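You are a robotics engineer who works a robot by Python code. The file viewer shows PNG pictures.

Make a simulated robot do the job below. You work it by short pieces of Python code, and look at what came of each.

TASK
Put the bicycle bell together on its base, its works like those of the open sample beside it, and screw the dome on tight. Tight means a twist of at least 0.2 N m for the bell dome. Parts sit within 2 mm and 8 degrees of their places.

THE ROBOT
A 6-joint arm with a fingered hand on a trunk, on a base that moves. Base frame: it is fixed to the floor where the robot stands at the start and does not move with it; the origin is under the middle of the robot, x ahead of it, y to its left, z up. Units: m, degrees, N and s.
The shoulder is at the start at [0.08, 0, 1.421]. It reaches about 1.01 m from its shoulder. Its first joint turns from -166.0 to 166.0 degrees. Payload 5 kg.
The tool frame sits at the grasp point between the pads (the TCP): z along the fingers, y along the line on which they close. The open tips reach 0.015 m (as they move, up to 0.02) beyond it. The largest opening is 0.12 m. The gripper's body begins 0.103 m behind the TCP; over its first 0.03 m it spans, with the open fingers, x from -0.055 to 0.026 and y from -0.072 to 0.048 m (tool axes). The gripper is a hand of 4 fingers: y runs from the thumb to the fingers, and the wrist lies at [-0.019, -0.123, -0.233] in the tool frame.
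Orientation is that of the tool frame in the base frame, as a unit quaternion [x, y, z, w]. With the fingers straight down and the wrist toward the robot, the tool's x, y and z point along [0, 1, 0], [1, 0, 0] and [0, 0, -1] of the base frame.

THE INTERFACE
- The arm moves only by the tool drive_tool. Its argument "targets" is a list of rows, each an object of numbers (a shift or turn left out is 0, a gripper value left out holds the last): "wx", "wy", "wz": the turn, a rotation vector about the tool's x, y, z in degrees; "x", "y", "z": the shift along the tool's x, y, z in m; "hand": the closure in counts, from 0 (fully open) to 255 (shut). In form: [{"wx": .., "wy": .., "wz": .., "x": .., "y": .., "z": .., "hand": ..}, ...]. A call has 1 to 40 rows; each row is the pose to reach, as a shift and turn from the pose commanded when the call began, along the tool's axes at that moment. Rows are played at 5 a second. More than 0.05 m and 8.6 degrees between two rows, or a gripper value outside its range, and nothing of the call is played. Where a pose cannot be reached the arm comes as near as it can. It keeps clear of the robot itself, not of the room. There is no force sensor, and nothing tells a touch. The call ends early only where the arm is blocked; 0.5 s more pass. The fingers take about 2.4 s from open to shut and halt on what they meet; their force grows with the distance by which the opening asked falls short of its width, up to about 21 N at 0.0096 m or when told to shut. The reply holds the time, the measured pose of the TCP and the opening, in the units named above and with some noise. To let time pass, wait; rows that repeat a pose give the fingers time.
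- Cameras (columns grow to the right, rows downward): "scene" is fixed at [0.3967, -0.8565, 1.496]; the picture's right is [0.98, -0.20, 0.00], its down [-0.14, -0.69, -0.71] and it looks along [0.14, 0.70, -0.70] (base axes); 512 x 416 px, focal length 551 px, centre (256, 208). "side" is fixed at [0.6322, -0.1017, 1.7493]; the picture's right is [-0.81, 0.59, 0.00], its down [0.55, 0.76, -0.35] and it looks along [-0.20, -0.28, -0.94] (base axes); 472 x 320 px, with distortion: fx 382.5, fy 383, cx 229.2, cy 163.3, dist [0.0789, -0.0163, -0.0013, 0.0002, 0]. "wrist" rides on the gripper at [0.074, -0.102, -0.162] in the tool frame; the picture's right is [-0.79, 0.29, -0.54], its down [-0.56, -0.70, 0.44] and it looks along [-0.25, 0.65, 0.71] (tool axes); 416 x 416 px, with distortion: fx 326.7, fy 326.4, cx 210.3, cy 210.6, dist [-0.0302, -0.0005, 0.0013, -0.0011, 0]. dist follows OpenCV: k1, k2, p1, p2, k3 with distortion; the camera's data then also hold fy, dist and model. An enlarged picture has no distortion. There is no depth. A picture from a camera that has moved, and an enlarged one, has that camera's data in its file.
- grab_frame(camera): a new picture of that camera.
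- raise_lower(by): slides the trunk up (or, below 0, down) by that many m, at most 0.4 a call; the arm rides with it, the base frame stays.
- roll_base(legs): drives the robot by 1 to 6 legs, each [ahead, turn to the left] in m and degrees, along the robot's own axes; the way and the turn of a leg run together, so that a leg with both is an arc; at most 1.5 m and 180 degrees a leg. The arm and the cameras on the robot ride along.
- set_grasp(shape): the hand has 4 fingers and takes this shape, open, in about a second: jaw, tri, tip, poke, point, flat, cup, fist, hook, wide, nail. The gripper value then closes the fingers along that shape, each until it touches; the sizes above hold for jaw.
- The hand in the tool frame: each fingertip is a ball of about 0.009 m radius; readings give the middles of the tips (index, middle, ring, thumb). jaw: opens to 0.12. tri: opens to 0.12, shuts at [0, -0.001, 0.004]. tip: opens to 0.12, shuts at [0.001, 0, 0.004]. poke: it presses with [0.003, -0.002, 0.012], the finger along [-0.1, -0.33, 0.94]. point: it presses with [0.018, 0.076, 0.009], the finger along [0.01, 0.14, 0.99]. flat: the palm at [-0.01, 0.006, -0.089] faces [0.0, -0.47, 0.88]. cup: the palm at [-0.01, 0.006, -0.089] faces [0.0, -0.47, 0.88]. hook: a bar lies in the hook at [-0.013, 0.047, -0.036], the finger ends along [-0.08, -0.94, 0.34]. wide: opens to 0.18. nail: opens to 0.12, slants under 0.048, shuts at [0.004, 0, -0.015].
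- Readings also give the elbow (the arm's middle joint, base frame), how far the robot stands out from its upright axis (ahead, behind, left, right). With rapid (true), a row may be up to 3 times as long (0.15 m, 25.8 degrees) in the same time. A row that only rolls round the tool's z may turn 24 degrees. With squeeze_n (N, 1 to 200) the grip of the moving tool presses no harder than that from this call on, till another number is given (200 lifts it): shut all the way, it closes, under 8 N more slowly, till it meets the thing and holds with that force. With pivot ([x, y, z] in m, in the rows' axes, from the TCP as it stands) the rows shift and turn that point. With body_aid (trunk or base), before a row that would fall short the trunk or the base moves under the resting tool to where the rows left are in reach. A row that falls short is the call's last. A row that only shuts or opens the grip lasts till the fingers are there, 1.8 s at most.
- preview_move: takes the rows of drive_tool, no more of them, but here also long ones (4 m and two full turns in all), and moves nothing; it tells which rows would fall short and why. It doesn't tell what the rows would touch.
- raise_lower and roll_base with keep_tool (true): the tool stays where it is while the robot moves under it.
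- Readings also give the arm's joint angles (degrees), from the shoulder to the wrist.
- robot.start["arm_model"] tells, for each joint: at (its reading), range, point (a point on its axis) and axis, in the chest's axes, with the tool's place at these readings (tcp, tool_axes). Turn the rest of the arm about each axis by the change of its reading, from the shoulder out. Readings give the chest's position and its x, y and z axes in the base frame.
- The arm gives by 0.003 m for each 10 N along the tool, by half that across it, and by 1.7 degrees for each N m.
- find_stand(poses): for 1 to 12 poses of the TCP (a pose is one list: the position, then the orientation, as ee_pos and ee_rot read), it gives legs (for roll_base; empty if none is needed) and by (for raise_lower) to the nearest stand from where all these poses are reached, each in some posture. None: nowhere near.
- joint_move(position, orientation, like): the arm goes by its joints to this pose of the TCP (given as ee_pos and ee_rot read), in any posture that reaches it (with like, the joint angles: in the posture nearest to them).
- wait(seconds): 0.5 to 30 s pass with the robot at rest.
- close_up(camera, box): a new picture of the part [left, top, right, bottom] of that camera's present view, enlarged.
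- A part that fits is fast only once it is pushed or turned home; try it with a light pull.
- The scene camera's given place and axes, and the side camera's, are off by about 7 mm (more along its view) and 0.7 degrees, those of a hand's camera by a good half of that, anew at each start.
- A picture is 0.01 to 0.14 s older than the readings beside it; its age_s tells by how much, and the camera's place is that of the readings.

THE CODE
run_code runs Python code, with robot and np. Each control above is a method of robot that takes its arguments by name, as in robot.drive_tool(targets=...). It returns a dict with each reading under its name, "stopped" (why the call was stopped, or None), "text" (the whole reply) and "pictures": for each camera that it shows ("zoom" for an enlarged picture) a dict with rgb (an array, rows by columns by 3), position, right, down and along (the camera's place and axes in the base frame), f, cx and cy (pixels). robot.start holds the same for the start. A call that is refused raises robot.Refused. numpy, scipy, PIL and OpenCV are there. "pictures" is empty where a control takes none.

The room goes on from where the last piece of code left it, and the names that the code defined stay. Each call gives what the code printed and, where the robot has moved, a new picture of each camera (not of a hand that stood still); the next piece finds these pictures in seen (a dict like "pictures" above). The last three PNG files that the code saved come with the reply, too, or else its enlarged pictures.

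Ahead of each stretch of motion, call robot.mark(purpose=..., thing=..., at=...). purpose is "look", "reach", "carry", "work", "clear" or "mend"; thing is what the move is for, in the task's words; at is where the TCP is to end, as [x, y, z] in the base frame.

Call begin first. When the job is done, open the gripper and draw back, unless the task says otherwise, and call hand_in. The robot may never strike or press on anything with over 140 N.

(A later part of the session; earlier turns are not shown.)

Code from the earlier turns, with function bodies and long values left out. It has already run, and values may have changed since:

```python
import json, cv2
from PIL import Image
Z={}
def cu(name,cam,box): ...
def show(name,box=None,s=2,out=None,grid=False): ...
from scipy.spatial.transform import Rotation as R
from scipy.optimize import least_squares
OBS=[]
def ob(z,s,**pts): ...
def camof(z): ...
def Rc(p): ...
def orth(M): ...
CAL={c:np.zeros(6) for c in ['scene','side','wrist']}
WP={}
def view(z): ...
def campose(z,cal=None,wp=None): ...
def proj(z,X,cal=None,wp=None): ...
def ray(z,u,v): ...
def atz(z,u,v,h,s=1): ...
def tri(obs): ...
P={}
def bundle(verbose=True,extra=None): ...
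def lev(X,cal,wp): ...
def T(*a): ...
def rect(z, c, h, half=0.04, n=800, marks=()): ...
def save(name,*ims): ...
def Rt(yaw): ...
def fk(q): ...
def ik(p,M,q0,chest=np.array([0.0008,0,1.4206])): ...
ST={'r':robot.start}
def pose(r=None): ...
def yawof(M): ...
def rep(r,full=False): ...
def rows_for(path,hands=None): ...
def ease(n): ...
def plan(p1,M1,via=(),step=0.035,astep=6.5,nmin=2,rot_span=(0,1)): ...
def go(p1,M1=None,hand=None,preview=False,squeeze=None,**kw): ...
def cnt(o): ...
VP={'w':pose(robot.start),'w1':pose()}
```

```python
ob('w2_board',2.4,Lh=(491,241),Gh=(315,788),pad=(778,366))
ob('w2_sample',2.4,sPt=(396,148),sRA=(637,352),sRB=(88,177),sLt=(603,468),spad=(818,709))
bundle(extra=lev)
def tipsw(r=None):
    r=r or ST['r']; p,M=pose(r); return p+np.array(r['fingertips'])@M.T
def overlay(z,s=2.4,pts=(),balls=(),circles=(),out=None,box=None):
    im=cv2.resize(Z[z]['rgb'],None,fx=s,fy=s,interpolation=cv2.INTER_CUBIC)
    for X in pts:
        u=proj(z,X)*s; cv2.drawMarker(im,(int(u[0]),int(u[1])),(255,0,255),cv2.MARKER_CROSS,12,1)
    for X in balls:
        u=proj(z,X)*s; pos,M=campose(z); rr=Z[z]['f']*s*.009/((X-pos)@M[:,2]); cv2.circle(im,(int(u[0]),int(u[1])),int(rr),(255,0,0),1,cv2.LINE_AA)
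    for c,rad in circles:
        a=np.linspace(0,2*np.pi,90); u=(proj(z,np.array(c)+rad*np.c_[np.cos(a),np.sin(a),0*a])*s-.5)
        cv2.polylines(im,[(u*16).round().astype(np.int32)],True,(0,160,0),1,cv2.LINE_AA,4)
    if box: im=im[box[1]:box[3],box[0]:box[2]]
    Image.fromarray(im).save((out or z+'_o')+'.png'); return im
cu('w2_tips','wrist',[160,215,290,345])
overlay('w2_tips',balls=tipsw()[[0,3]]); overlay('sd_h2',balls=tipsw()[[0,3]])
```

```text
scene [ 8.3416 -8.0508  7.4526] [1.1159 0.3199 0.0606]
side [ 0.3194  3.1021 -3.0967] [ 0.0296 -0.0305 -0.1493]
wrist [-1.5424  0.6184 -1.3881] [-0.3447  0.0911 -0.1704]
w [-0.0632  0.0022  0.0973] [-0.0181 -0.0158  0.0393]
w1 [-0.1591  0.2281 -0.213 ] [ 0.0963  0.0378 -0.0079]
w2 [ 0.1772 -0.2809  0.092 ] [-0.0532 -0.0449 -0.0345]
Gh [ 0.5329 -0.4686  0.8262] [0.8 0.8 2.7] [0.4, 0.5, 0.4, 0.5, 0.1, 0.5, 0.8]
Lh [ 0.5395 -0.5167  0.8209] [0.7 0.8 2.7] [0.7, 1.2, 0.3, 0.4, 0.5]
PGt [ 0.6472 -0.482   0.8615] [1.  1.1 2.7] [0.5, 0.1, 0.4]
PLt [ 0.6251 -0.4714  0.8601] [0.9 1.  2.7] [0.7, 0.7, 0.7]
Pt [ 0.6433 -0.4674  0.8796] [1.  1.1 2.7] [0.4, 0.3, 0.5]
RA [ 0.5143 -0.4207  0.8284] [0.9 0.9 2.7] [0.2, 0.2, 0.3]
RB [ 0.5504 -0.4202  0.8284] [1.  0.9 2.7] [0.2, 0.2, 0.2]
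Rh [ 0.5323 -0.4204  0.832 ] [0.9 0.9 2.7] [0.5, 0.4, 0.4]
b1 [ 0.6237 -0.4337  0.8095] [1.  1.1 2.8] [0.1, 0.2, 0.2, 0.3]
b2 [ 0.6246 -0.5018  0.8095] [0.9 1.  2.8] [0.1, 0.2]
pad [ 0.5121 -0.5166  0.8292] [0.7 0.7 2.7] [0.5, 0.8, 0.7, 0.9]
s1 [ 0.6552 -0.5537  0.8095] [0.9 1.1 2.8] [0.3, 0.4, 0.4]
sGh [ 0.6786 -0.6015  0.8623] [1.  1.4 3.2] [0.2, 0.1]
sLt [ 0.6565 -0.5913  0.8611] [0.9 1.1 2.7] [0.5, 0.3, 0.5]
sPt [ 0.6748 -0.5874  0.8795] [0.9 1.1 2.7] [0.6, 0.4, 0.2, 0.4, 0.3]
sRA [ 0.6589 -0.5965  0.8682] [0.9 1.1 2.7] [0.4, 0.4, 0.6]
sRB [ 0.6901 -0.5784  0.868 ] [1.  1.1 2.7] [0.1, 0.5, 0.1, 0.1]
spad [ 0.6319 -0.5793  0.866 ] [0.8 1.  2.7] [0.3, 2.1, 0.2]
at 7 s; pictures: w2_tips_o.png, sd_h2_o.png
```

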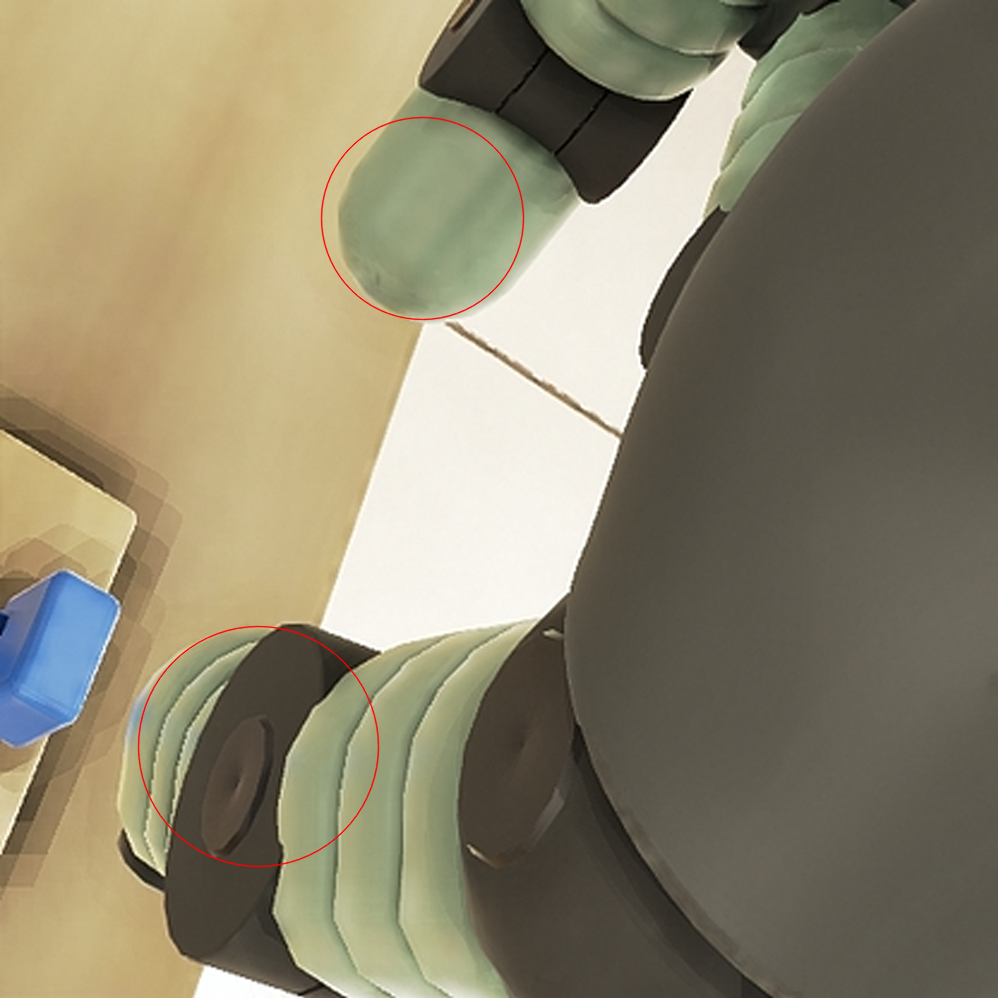

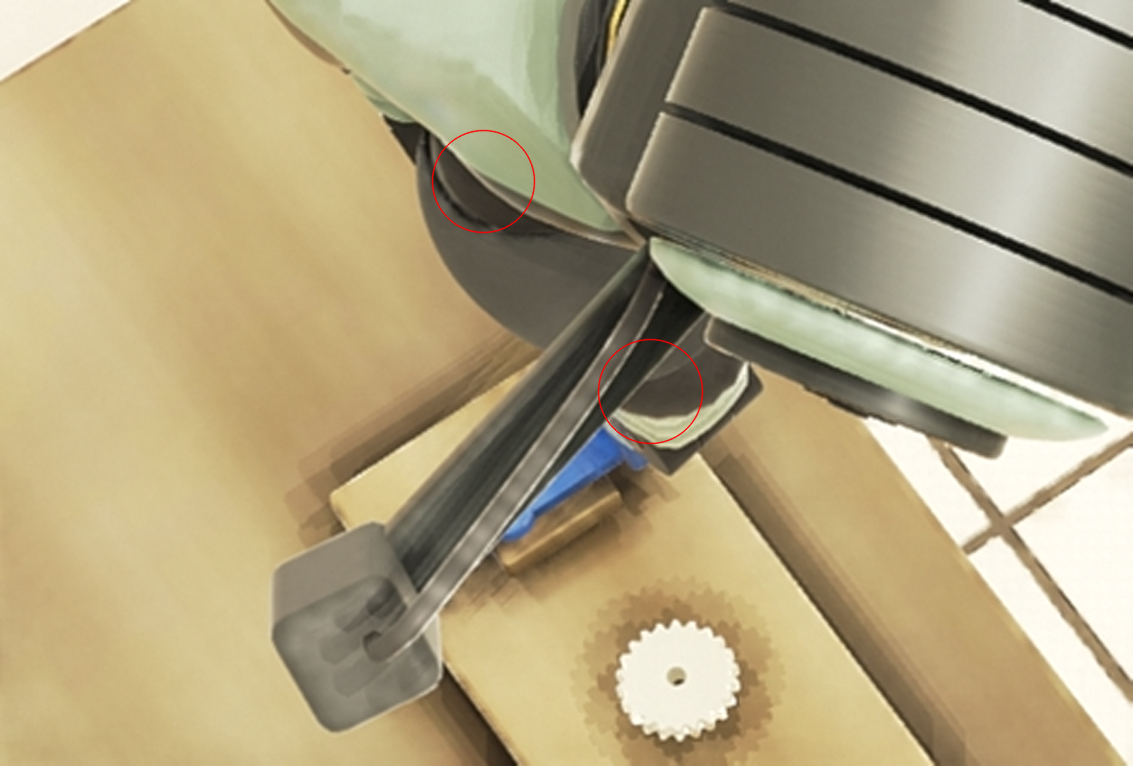

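```python
TIPOBS=[('w2_tips',tipsw()[0],np.array([437,222])/2.4)]
def ext(X,cal,wp):
    r=lev(X,cal,wp)
    for z,Xw,uv in TIPOBS:
        r+=list((proj(z,Xw,cal,{})-uv)/3.0)
    return r
bundle(extra=ext)
overlay('w2_tips',balls=tipsw()[[0,3]],box=[250,50,650,400])
print('pad bottom',T(('w2_board',2.4,722,474),('w_lever',2.4,326,606)))
print('board',T(('w2_board',2.4,856,222),('w1_board',2.4,864,180),('w_lever',2.4,523,848)))
```

```text
scene [ 8.4596 -7.8093  7.5227] [1.0904 0.3812 0.1453]
side [-0.1452  3.7921 -3.134 ] [ 0.0197 -0.0342 -0.0515]
wrist [-2.6735  0.0072 -0.8617] [-0.4392  0.1605 -0.1196]
w [-0.0401 -0.0752  0.1086] [-0.0343 -0.0245  0.0265]
w1 [-0.1461  0.2494 -0.1762] [ 0.0993  0.0347 -0.006 ]
w2 [ 0.1347 -0.2063  0.0501] [-0.0376 -0.0409 -0.0444]
Gh [ 0.5336 -0.4688  0.825 ] [0.7 0.8 1.2] [0.4, 0.5, 0.4, 0.4, 0.1, 0.5, 0.7]
Lh [ 0.54   -0.5169  0.8197] [0.6 0.7 1.2] [0.7, 1.2, 0.3, 0.4, 0.5]
PGt [ 0.6479 -0.4824  0.8604] [0.8 1.  1.3] [0.5, 0.1, 0.4]
PLt [ 0.6258 -0.4717  0.859 ] [0.8 1.  1.3] [0.7, 0.8, 0.7]
Pt [ 0.644  -0.4678  0.8785] [0.8 1.  1.2] [0.3, 0.2, 0.4]
RA [ 0.515  -0.4208  0.8272] [0.8 0.8 1.2] [0.2, 0.2, 0.3]
RB [ 0.5511 -0.4204  0.8272] [0.8 0.9 1.2] [0.2, 0.2, 0.2]
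Rh [ 0.533  -0.4206  0.8308] [0.8 0.9 1.2] [0.5, 0.4, 0.4]
b1 [ 0.6245 -0.434   0.8083] [0.9 1.  1.3] [0.0, 0.2, 0.2, 0.4]
b2 [ 0.6253 -0.5022  0.8083] [0.8 0.9 1.3] [0.2, 0.2]
pad [ 0.5127 -0.5169  0.8281] [0.6 0.7 1.2] [0.5, 0.8, 0.7, 0.8]
s1 [ 0.6558 -0.5542  0.8083] [0.8 1.  1.3] [0.4, 0.4, 0.4]
sGh [ 0.6792 -0.6022  0.8611] [0.9 1.4 2.1] [0.3, 0.1]
sLt [ 0.6571 -0.5919  0.86  ] [0.8 1.  1.4] [0.5, 0.3, 0.5]
sPt [ 0.6754 -0.588   0.8784] [0.8 1.  1.2] [0.5, 0.4, 0.2, 0.4, 0.3]
sRA [ 0.6595 -0.5971  0.8671] [0.8 1.  1.4] [0.3, 0.4, 0.6]
sRB [ 0.6907 -0.579   0.8669] [0.8 1.  1.3] [0.2, 0.5, 0.1, 0.1]
spad [ 0.6325 -0.5798  0.8649] [0.7 1.  1.3] [0.3, 2.1, 0.2]
pad bottom (array([ 0.5097, -0.5106,  0.8162]), [0.2, 0.2])
board (array([ 0.5042, -0.5442,  0.8076]), [1.3, 1.2, 0.3])
at 7 s; pictures: w2_tips_o.png
```

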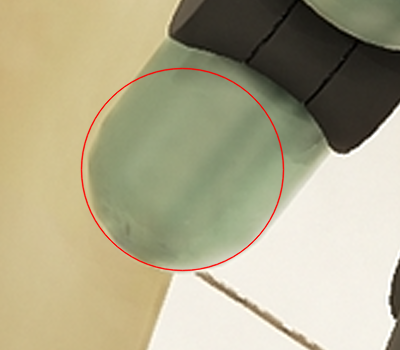

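```python
robot.mark(purpose='reach',thing='bell lever',at=[.5117,-.5176,.8265])
r=go([.5117,-.5176,.8265],Rt(-90),hand=cnt(.026),step=.015); print(r['fingertips'],tipsw()[[0,3]])
VP['w3']=pose()
cu('w3_l','wrist',[130,200,250,320]); overlay('w3_l',pts=[P['Lh'],P['pad']],balls=tipsw()[[0,3]])
cu('sc_h3','scene',[255,347,340,416]); overlay('sc_h3',2,pts=[P['Lh'],P['pad']],balls=tipsw()[[0,3]])
```

```text
t 8.1 p [ 0.5112 -0.5176  0.8243] yaw -90.34 zaxis [ 0.002 -0.002 -1.   ] open 0.0285 stopped None q [43.7, 32.7, 0.0, 85.7, -26.0, -90.8, 39.8]
[[0.0007, 0.0223, 0.0038], [-0.0107, -0.0041, -0.0552], [-0.0338, -0.0087, -0.0646], [0.0, -0.0237, 0.0025]] [[ 0.5118 -0.5399  0.8205]
 [ 0.5113 -0.4939  0.8218]]
at 8 s; pictures: scene, wrist, side, w3_l_o.png, sc_h3_o.png
```

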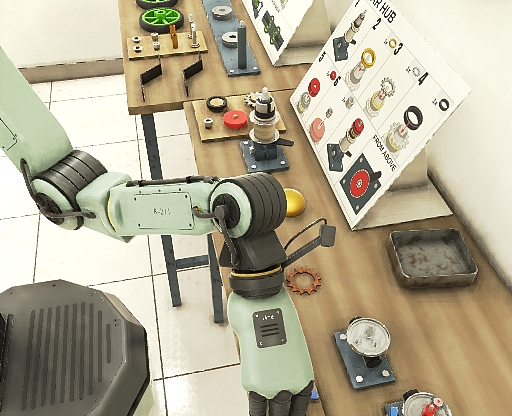

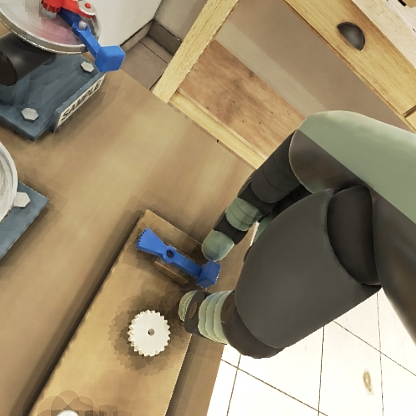

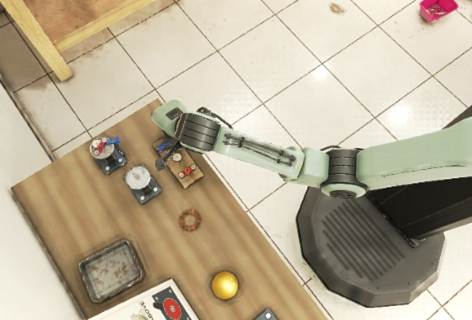

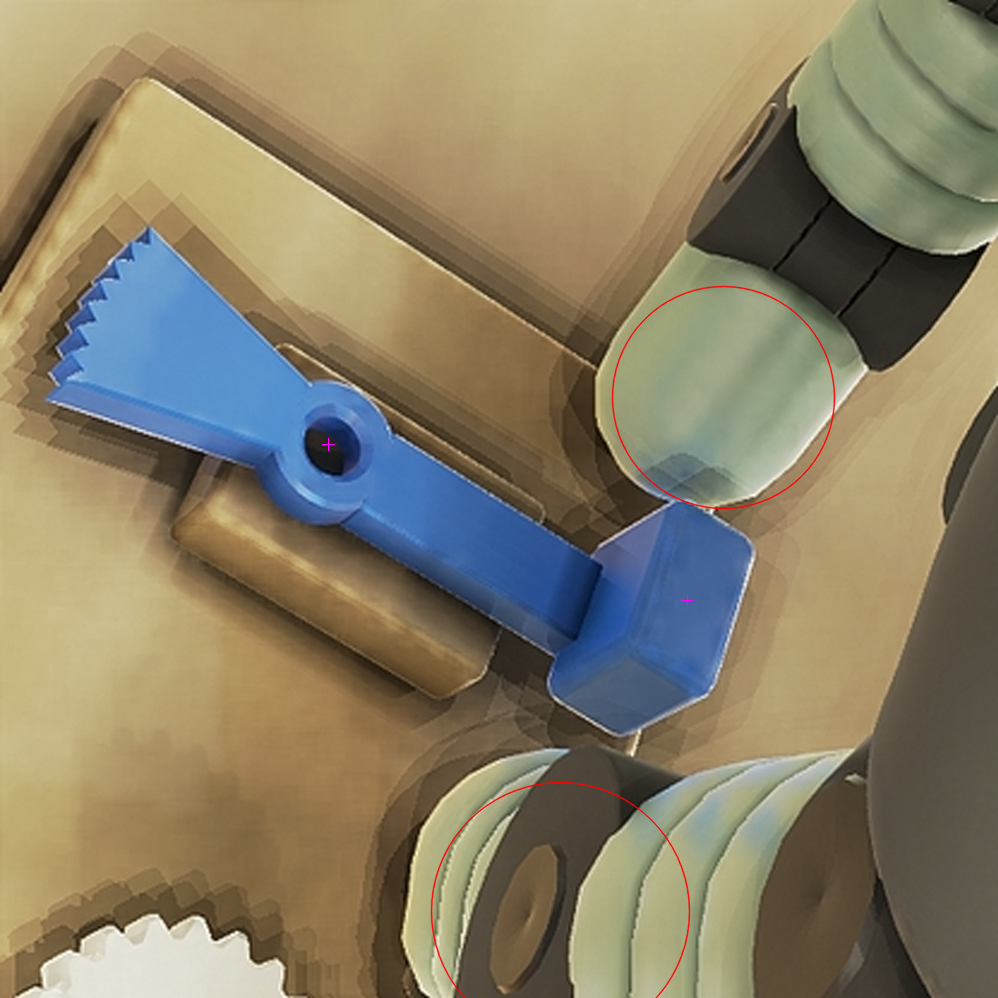

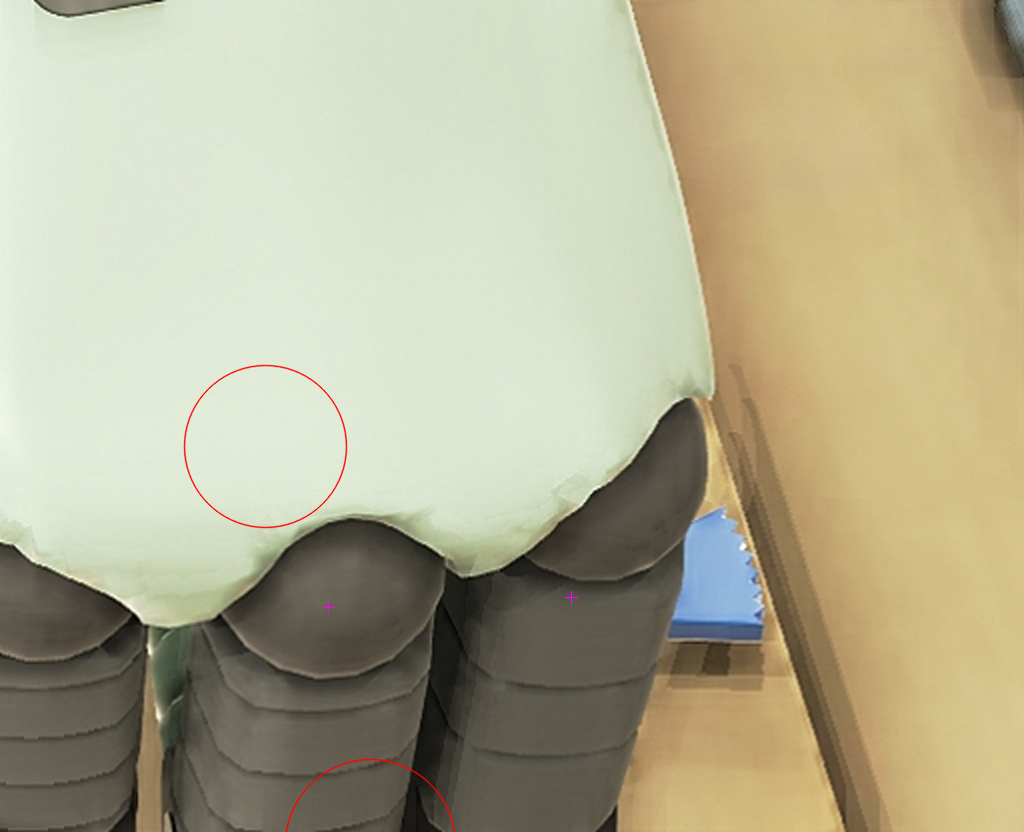

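```python
ob('w3_l',2.4,Lh=(337,445),pad=(692,600))
TIPOBS.append(('w3_l',tipsw()[0],np.array([708,399])/2.4))
bundle(verbose=False,extra=ext); print({k:P[k] for k in ['Lh','pad','Gh','PLt']})
p,M=pose()
rows=rows_for([(p+[.0007,0,.001],M)]*2,[cnt(.02),255])
r=rep(robot.drive_tool(targets=rows,squeeze_n=10)); print(r['fingertips'],tipsw()[[0,3]])
VP['w4']=pose()
cu('w4_l','wrist',[130,200,250,320]); overlay('w4_l',pts=[P['Lh'],P['pad']],balls=tipsw()[[0,3]])
```

```text
{'Lh': array([ 0.5396, -0.5168,  0.821 ]), 'pad': array([ 0.5123, -0.5168,  0.8292]), 'Gh': array([ 0.5331, -0.4688,  0.8262]), 'PLt': array([ 0.6254, -0.4716,  0.8601])}
t 10.0 p [ 0.5113 -0.5175  0.8242] yaw -90.34 zaxis [ 0.002 -0.002 -1.   ] open 0.01 stopped None q [43.7, 32.7, 0.0, 85.7, -26.0, -90.9, 39.7]
[[0.0021, 0.0138, 0.0055], [-0.011, -0.0048, -0.0616], [-0.0324, -0.0077, -0.0717], [0.0001, -0.0125, 0.0026]] [[ 0.5133 -0.5313  0.8187]
 [ 0.5115 -0.505   0.8216]]
at 10 s; pictures: scene, wrist, side, w4_l_o.png
```

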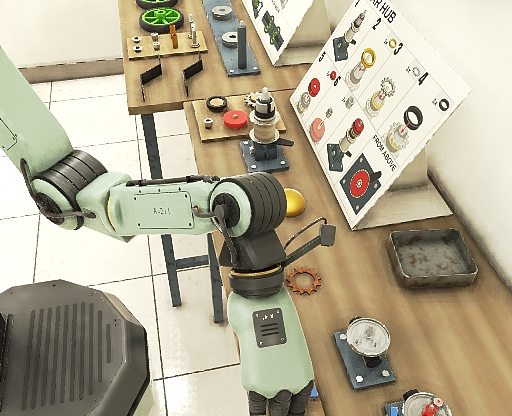

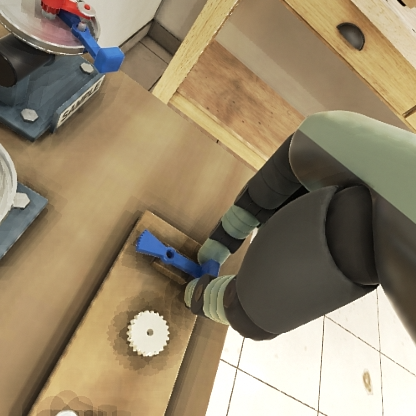

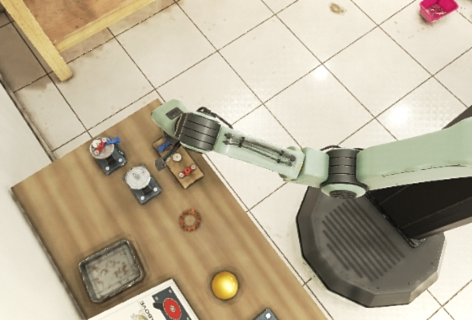

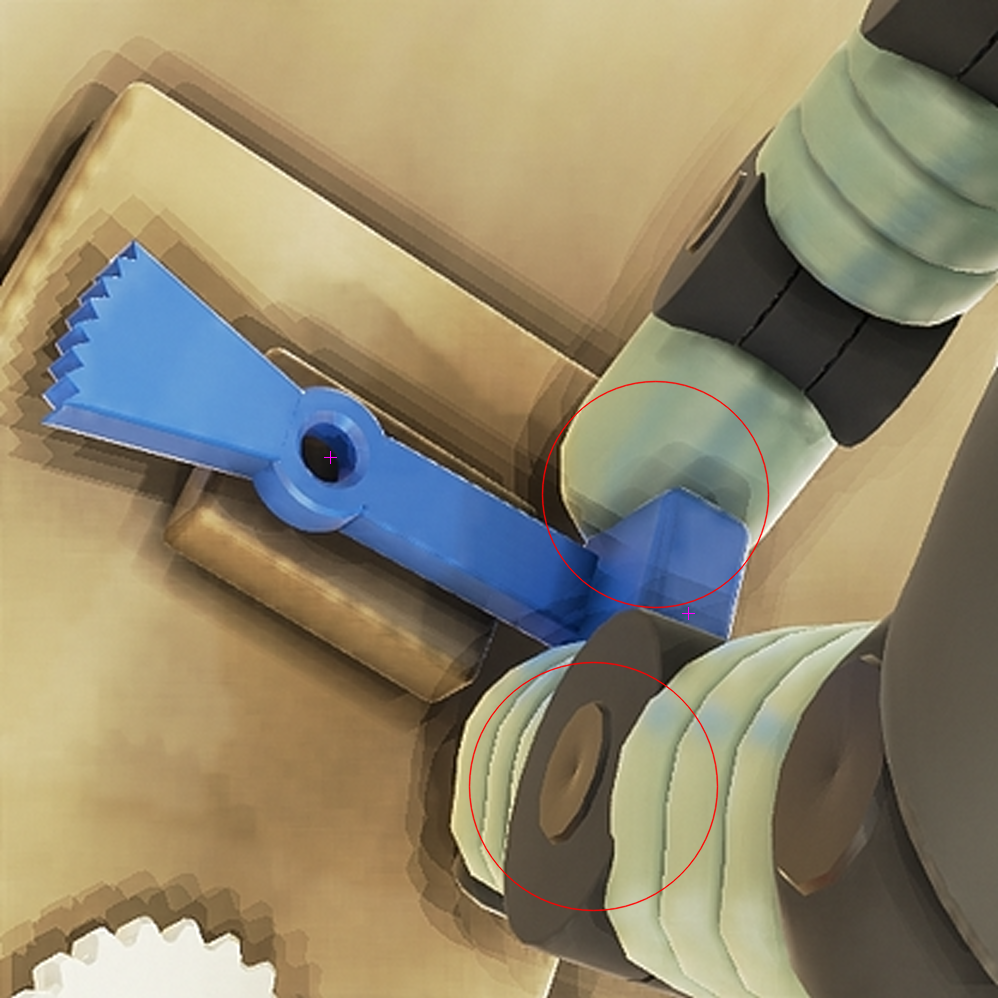

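```python
import inspect
WS=[.0005,.1]
def bundle(verbose=True,extra=None):
    extra=extra or ext
    names=sorted({o[0] for o in OBS}); names=[n for n in names if len({view(o[1]) for o in OBS if o[0]==n})>1]
    obs=[o for o in OBS if o[0] in names]
    cams=list(CAL); views=sorted({view(o[1]) for o in obs if camof(o[1])=='wrist'})
    X0=np.array([P[n] if n in P else tri([o[1:] for o in obs if o[0]==n]) for n in names])
    byz={}
    for n,z,u,v in obs: byz.setdefault(z,[]).append((names.index(n),u,v))
    byz={z:(np.array([a[0] for a in l]),np.array([a[1:] for a in l])) for z,l in byz.items()}
    def unpack(x):
        cal={c:x[6*i:6*i+6] for i,c in enumerate(cams)}; k=18
        wp={v:x[k+6*i:k+6*i+6] for i,v in enumerate(views)}; k+=6*len(views)
        return cal,wp,x[k:].reshape(-1,3)
    def f(x):
        cal,wp,XA=unpack(x); r=[]
        for z,(ii,uv) in byz.items(): r+=list(((proj(z,XA[ii],cal,wp)-uv)/0.7).ravel())
        for c in cams:
            k=0.55 if c=='wrist' else 1
            r+=list(cal[c][:3]/(k*np.array([.005,.005,.008])))+list(cal[c][3:]/(k*np.radians(.6)))
        for v in views: r+=list(wp[v][:3]/WS[0])+list(wp[v][3:]/np.radians(WS[1]))
        r+=list(extra(dict(zip(names,XA)),cal,wp))
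        return np.array(r)
    x0=np.concatenate([CAL[c] for c in cams]+[WP.get(v,np.zeros(6)) for v in views]+[X0.ravel()])
    s=least_squares(f,x0,x_scale=1e-3,loss='soft_l1',f_scale=2,max_nfev=30)
    cal,wp,XA=unpack(s.x); X=dict(zip(names,XA)); CAL.update(cal); WP.update(wp); P.update(X)
    if verbose:
        for c in cams: print(c,CAL[c][:3]*1000,np.degrees(CAL[c][3:]))
        for v in views: print(v,(WP[v][:3]*1000).round(2),np.degrees(WP[v][3:]).round(2))
        for i,n in enumerate(names):
            if verbose is True or n in verbose: print(n,X[n],[round(float(np.linalg.norm(proj(o[1],X[n])-o[2:])),1) for o in obs if o[0]==n])
ob('w1_board',2.4,S1=(270,211),S2=(347,86)); ob('w2_board',2.4,S1=(264,204),S2=(344,68)); ob('w3_l',2.4,S1=(61,385),S2=(151,227))
ob('sc_lever',2,S1=(664,508),S2=(703,627)); ob('w_lever',2.4,S1=(498,285),S2=(598,357))
bundle(verbose=['S1','S2','Lh','pad','PLt','PGt','Pt','spad','sLt','sGh','Gh'])
# camera pose in the tool frame
def cam_in_tool(z):
    p,M=VP[view(z)]; pos,C=campose(z,wp={}); return M.T@(pos-p),M.T@C
for z in ['w_base','w1_board','w2_board','w3_l','w4_l']: a,b=cam_in_tool(z); print(z,a,b[:,2])
```

```text
scene [ 8.4117 -8.5444  8.5182] [1.0799 0.3565 0.0974]
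side [ 0.7935  3.2483 -1.9732] [ 0.0244 -0.0887 -0.0512]
wrist [-1.8808 -0.1425 -1.329 ] [-0.4149  0.1237 -0.1118]
w [-0.09 -0.1   0.24] [-0.05 -0.04  0.07]
w1 [-0.27  0.24 -0.41] [ 0.11  0.05 -0.03]
w2 [ 0.15 -0.21  0.19] [-0.04 -0.04 -0.09]
w3 [ 0.12 -0.01 -0.06] [ 0.01 -0.02  0.01]
Gh [ 0.5333 -0.4687  0.8265] [0.2, 0.5, 0.2, 0.5, 0.2, 0.5, 0.2]
Lh [ 0.5397 -0.5167  0.8214] [0.7, 1.0, 0.3, 0.2, 0.3, 0.8]
PGt [ 0.6473 -0.4822  0.862 ] [0.5, 0.2, 0.4]
PLt [ 0.6253 -0.4715  0.8605] [0.7, 0.7, 0.6]
Pt [ 0.6434 -0.4675  0.8801] [0.2, 0.3, 0.4]
S1 [ 0.5591 -0.5096  0.8206] [1.7, 0.9, 1.1, 0.2, 1.0]
S2 [ 0.5591 -0.5238  0.821 ] [1.3, 0.5, 0.8, 1.0, 0.7]
pad [ 0.5125 -0.5166  0.8296] [0.8, 1.3, 0.5, 0.9, 0.4]
sGh [ 0.6785 -0.6016  0.8628] [0.3, 0.1]
sLt [ 0.6565 -0.5913  0.8617] [0.5, 0.3, 0.5]
spad [ 0.632  -0.5793  0.8666] [0.3, 2.1, 0.2]
w_base [ 0.0745 -0.1032 -0.1624] [-0.2566  0.6489  0.7163]
w1_board [ 0.0758 -0.1028 -0.1624] [-0.2575  0.648   0.7168]
w2_board [ 0.0744 -0.104  -0.1607] [-0.2606  0.6494  0.7144]
w3_l [ 0.0747 -0.1032 -0.1621] [-0.2587  0.6483  0.7161]
w4_l [ 0.075  -0.1025 -0.1626] [-0.2585  0.6491  0.7154]
at 10 s; pictures: none, as the robot has not moved
```

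```python
cu('w4_g','wrist',[90,200,240,350])
def pnp(z_obs,v,prior=True):
    # refine the pose correction of wrist view v from known points
    def f(e):
        r=[(proj(z,X,wp={v:e})-np.array(uv))/.7 for z,X,uv in z_obs]
        return np.r_[np.ravel(r),e[:3]/WS[0],e[3:]/np.radians(WS[1])]
    s=least_squares(f,np.zeros(6),x_scale=1e-3); WP[v]=s.x; print(v,(s.x[:3]*1000).round(2),np.degrees(s.x[3:]).round(2),s.fun[:-6].round(1))
Bc=atz('w3_l',148,78,.809,2.4); Bk=atz('w3_l',171,532,.811,2.4)
pnp([('w4_l',Bc,np.array([137,82])/2.4),('w4_l',Bk,np.array([164,537])/2.4)],'w4')
h=atz('w4_l',334,452,P['Lh'][2],2.4); s1=atz('w4_l',55,408,P['S1'][2],2.4); s2=atz('w4_l',136,241,P['S2'][2],2.4)
d=(s1+s2)/2-h; print(h,s1,s2,np.degrees(np.arctan2(d[1],d[0])),np.linalg.norm(d),np.linalg.norm(s1-s2))
pos,C=campose('w4_l'); LC=(np.array([h,s1,s2])-pos)@C; print(LC)
d2=P['PGt']-P['PLt']; d3=P['sLt']-P['spad']; d4=P['sGh']-P['sLt']; print([np.degrees(np.arctan2(a[1],a[0])) for a in (d2,d3,d4)])
p,M=pose(); hT=M.T@(h-p); print(hT)
lev_yaw0=np.degrees(np.arctan2(d[1],d[0]))
M1=R.from_euler('z',-25.5-lev_yaw0,degrees=True).as_matrix()@M
tgt=np.array([P['PLt'][0],P['PLt'][1],.872])-M1@hT; print(tgt,yawof(M1))
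go(tgt,M1,via=[p+[0,0,.055],tgt+[-.035,0.0,.008]],step=.02,preview=True)
```

```text
w4 [-0.33  0.23 -0.15] [ 0.02  0.03 -0.09] [ 1.3  0.2 -1.1 -0. ]
[ 0.5391 -0.5168  0.8214] [ 0.5584 -0.5083  0.8206] [ 0.5591 -0.5231  0.821 ] 3.1970215773526336 0.01965542382508253 0.014754722595611827
[[-0.0242  0.0265  0.1966]
 [-0.0422  0.0221  0.1866]
 [-0.0384  0.0111  0.1956]]
[np.float64(-25.828391900674408), np.float64(-26.110454498533624), np.float64(-24.97120207917379)]
[ 0.0278 -0.0009  0.0029]
[ 0.6005 -0.4588  0.8748] -119.0409098115764
every row is in reach
fingertips at the last pose, as now bent (base frame): [[0.596, -0.472, 0.872], [0.594, -0.449, 0.939], [0.576, -0.435, 0.949], [0.607, -0.447, 0.874]]
at 10 s; pictures: scene, wrist, side, 043_zoom.png
```

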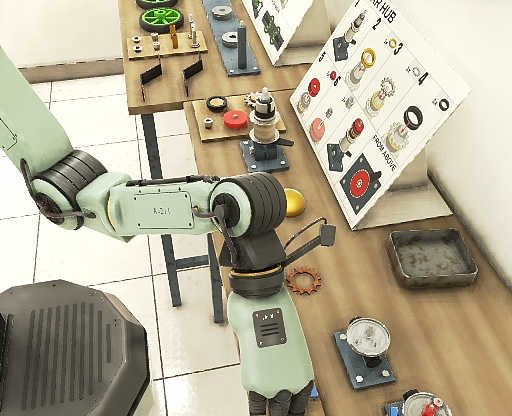

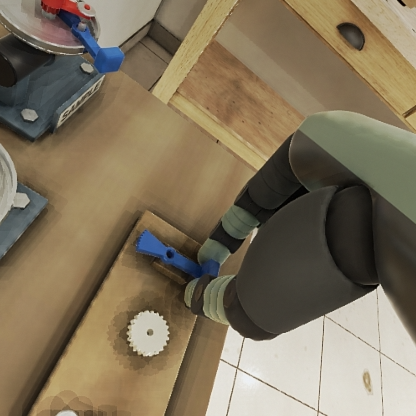

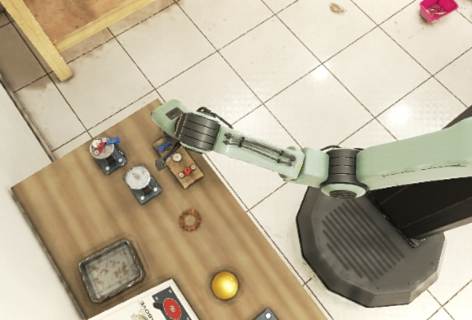

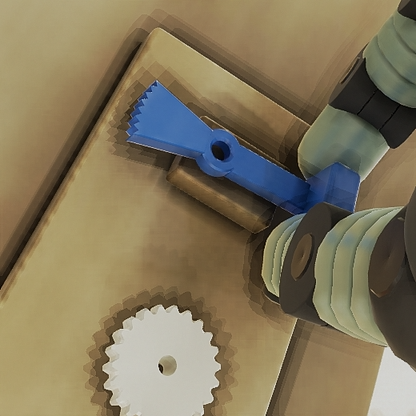

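```python
robot.mark(purpose='carry',thing='bell lever',at=[float(tgt[0]),float(tgt[1]),.861])
r=go(tgt,M1,via=[p+[0,0,.055],tgt+[-.035,0.0,.008]],step=.02)
VP['w5']=pose()
cu('w5_l','wrist',[100,180,240,320]); pos,C=campose('w5_l'); Lw=pos+LC@C.T; print(Lw)
overlay('w5_l',pts=[P['PLt'],P['PGt'],P['Pt'],P['b1'],P['b2'],*Lw])
cu('sc_h5','scene',[320,312,405,395]); overlay('sc_h5',2.4,pts=[P['PLt'],P['PGt'],P['Pt'],*Lw])
cu('sd_h5','side',[100,155,178,208]); overlay('sd_h5',2.4,pts=[P['PLt'],P['PGt'],P['Pt'],*Lw])
```

```text
t 12.1 p [ 0.6022 -0.4585  0.8772] yaw -119.29 zaxis [-0.0044 -0.0009 -1.    ] open 0.0102 stopped None q [31.1, 48.7, 0.0, 64.2, -39.3, -107.1, 74.1]
[[ 0.6259 -0.4705  0.8739]
 [ 0.6469 -0.4723  0.8731]
 [ 0.6404 -0.4856  0.8735]]
at 12 s; pictures: scene, wrist, side, w5_l_o.png, sc_h5_o.png, sd_h5_o.png
```

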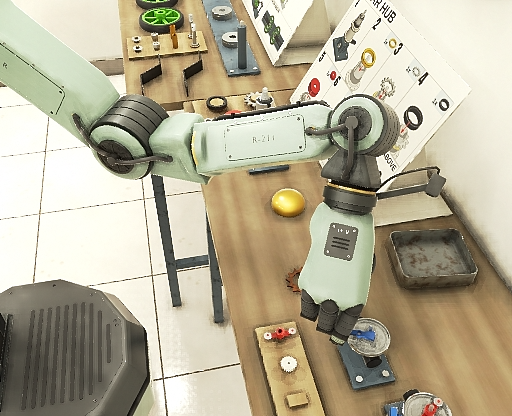

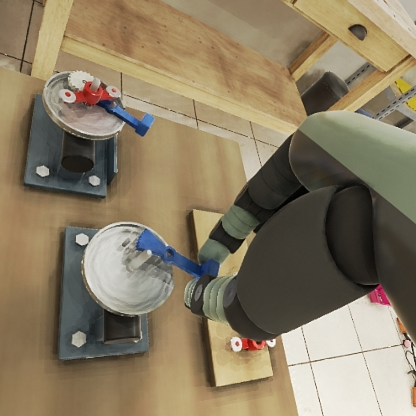

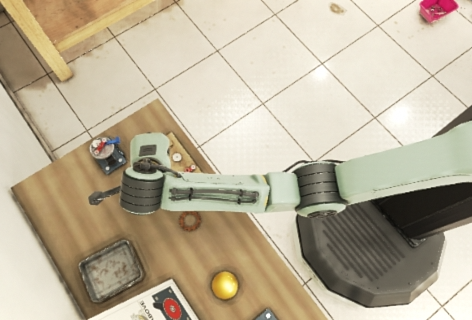

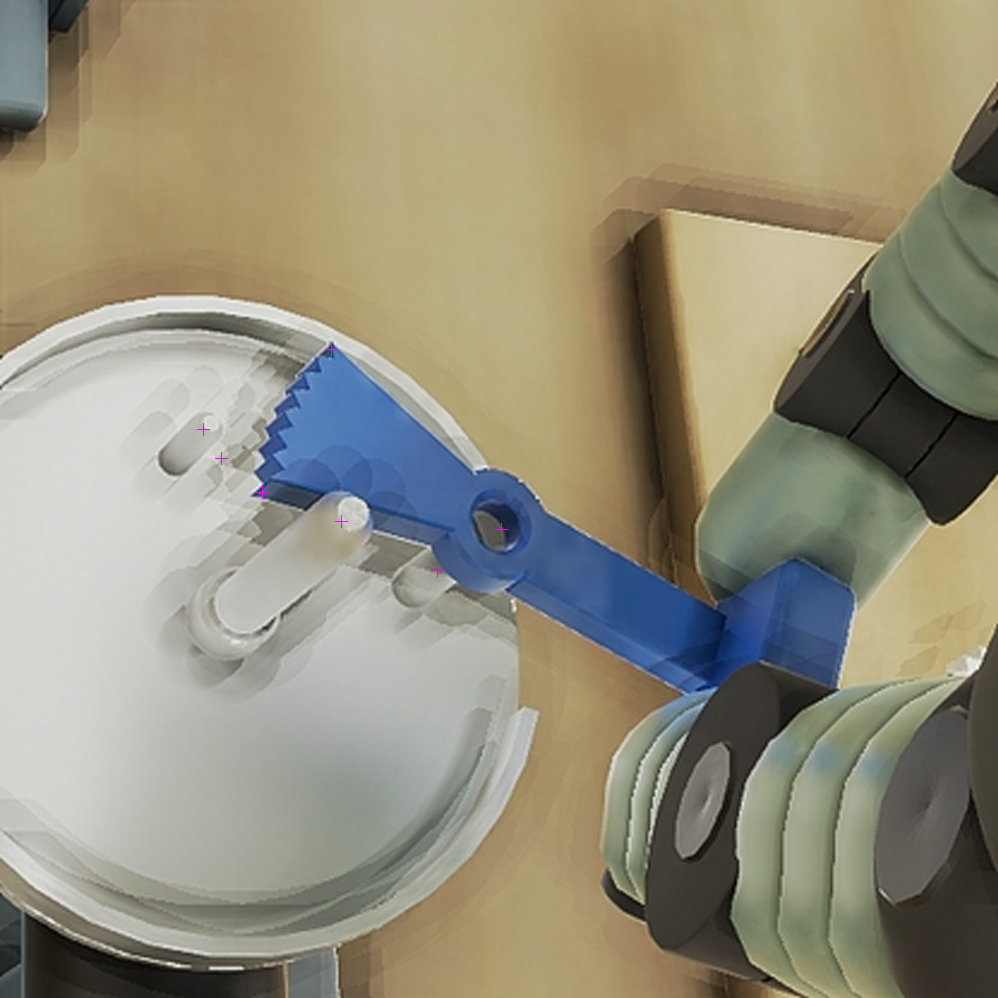

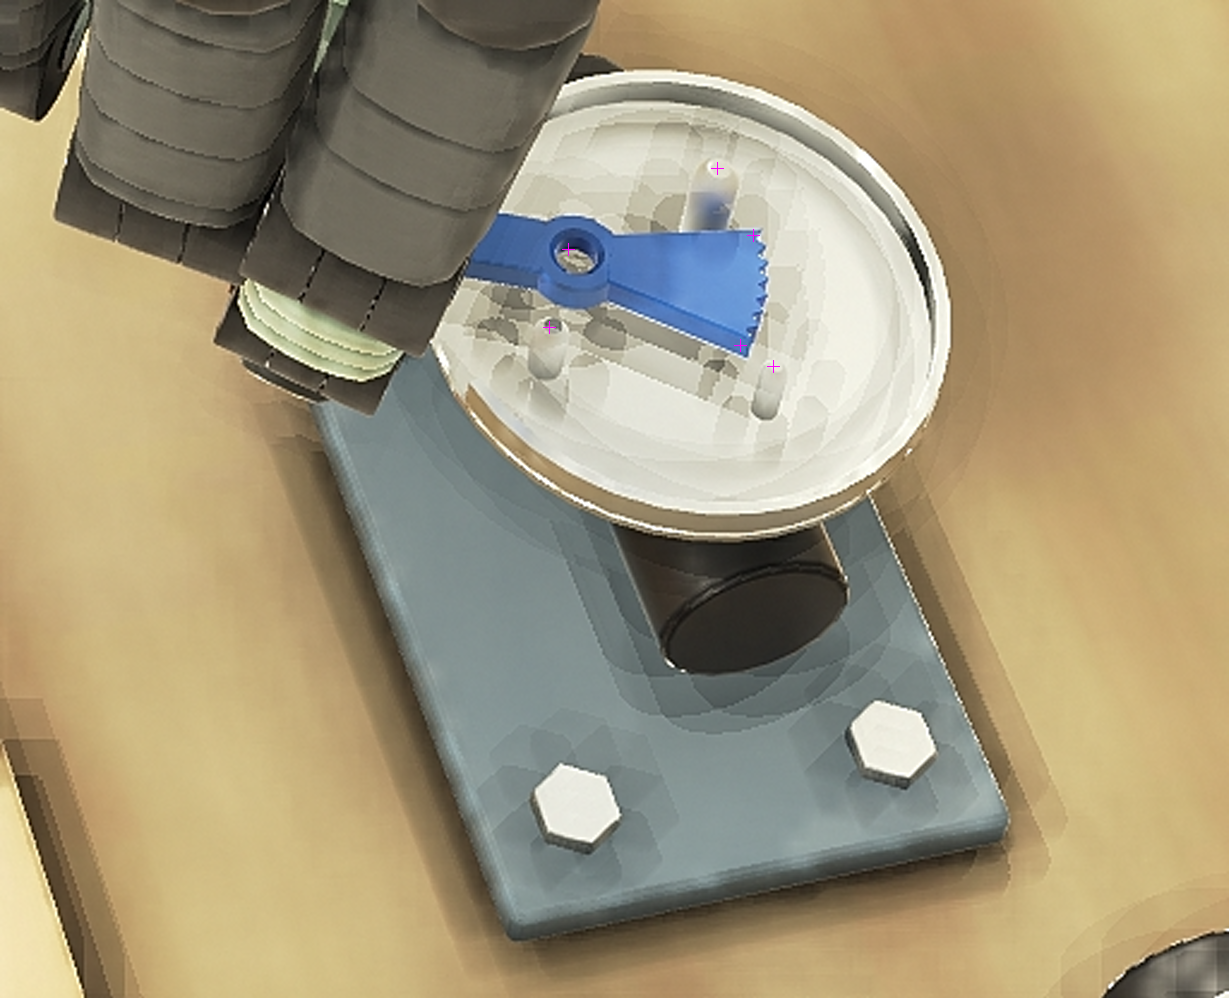

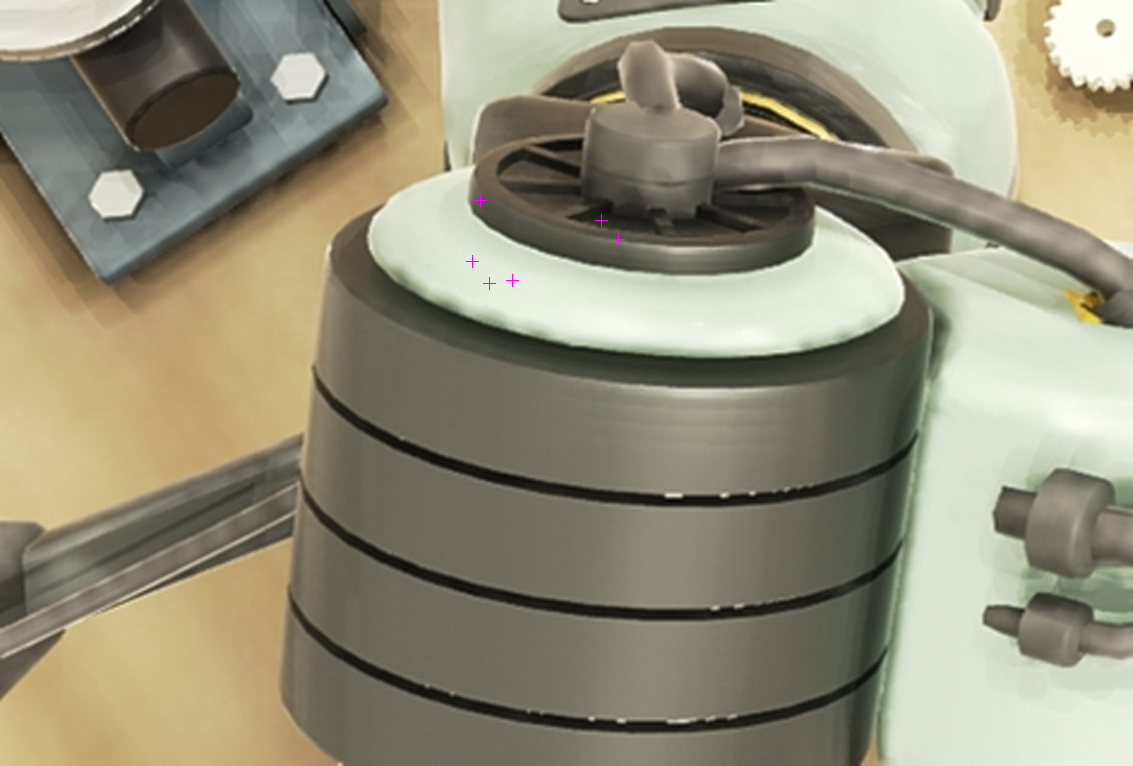

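```python
cu('w5_b','wrist',[45,215,185,355]); cu('w5_s','wrist',[25,60,165,200])
show('w5_b',s=2.4); show('w5_s',s=2.4)
ims=[]
for z,box in [('w5_l',[100,130,250,280]),('sc_h5',[200,50,350,200])]:
    ims.append(cv2.resize(Z[z]['rgb'][box[1]:box[3],box[0]:box[2]],None,fx=6,fy=6,interpolation=cv2.INTER_CUBIC))
save('a',*ims)
```

```text
at 12 s; pictures: w5_b_v.png, w5_s_v.png, a.png
```

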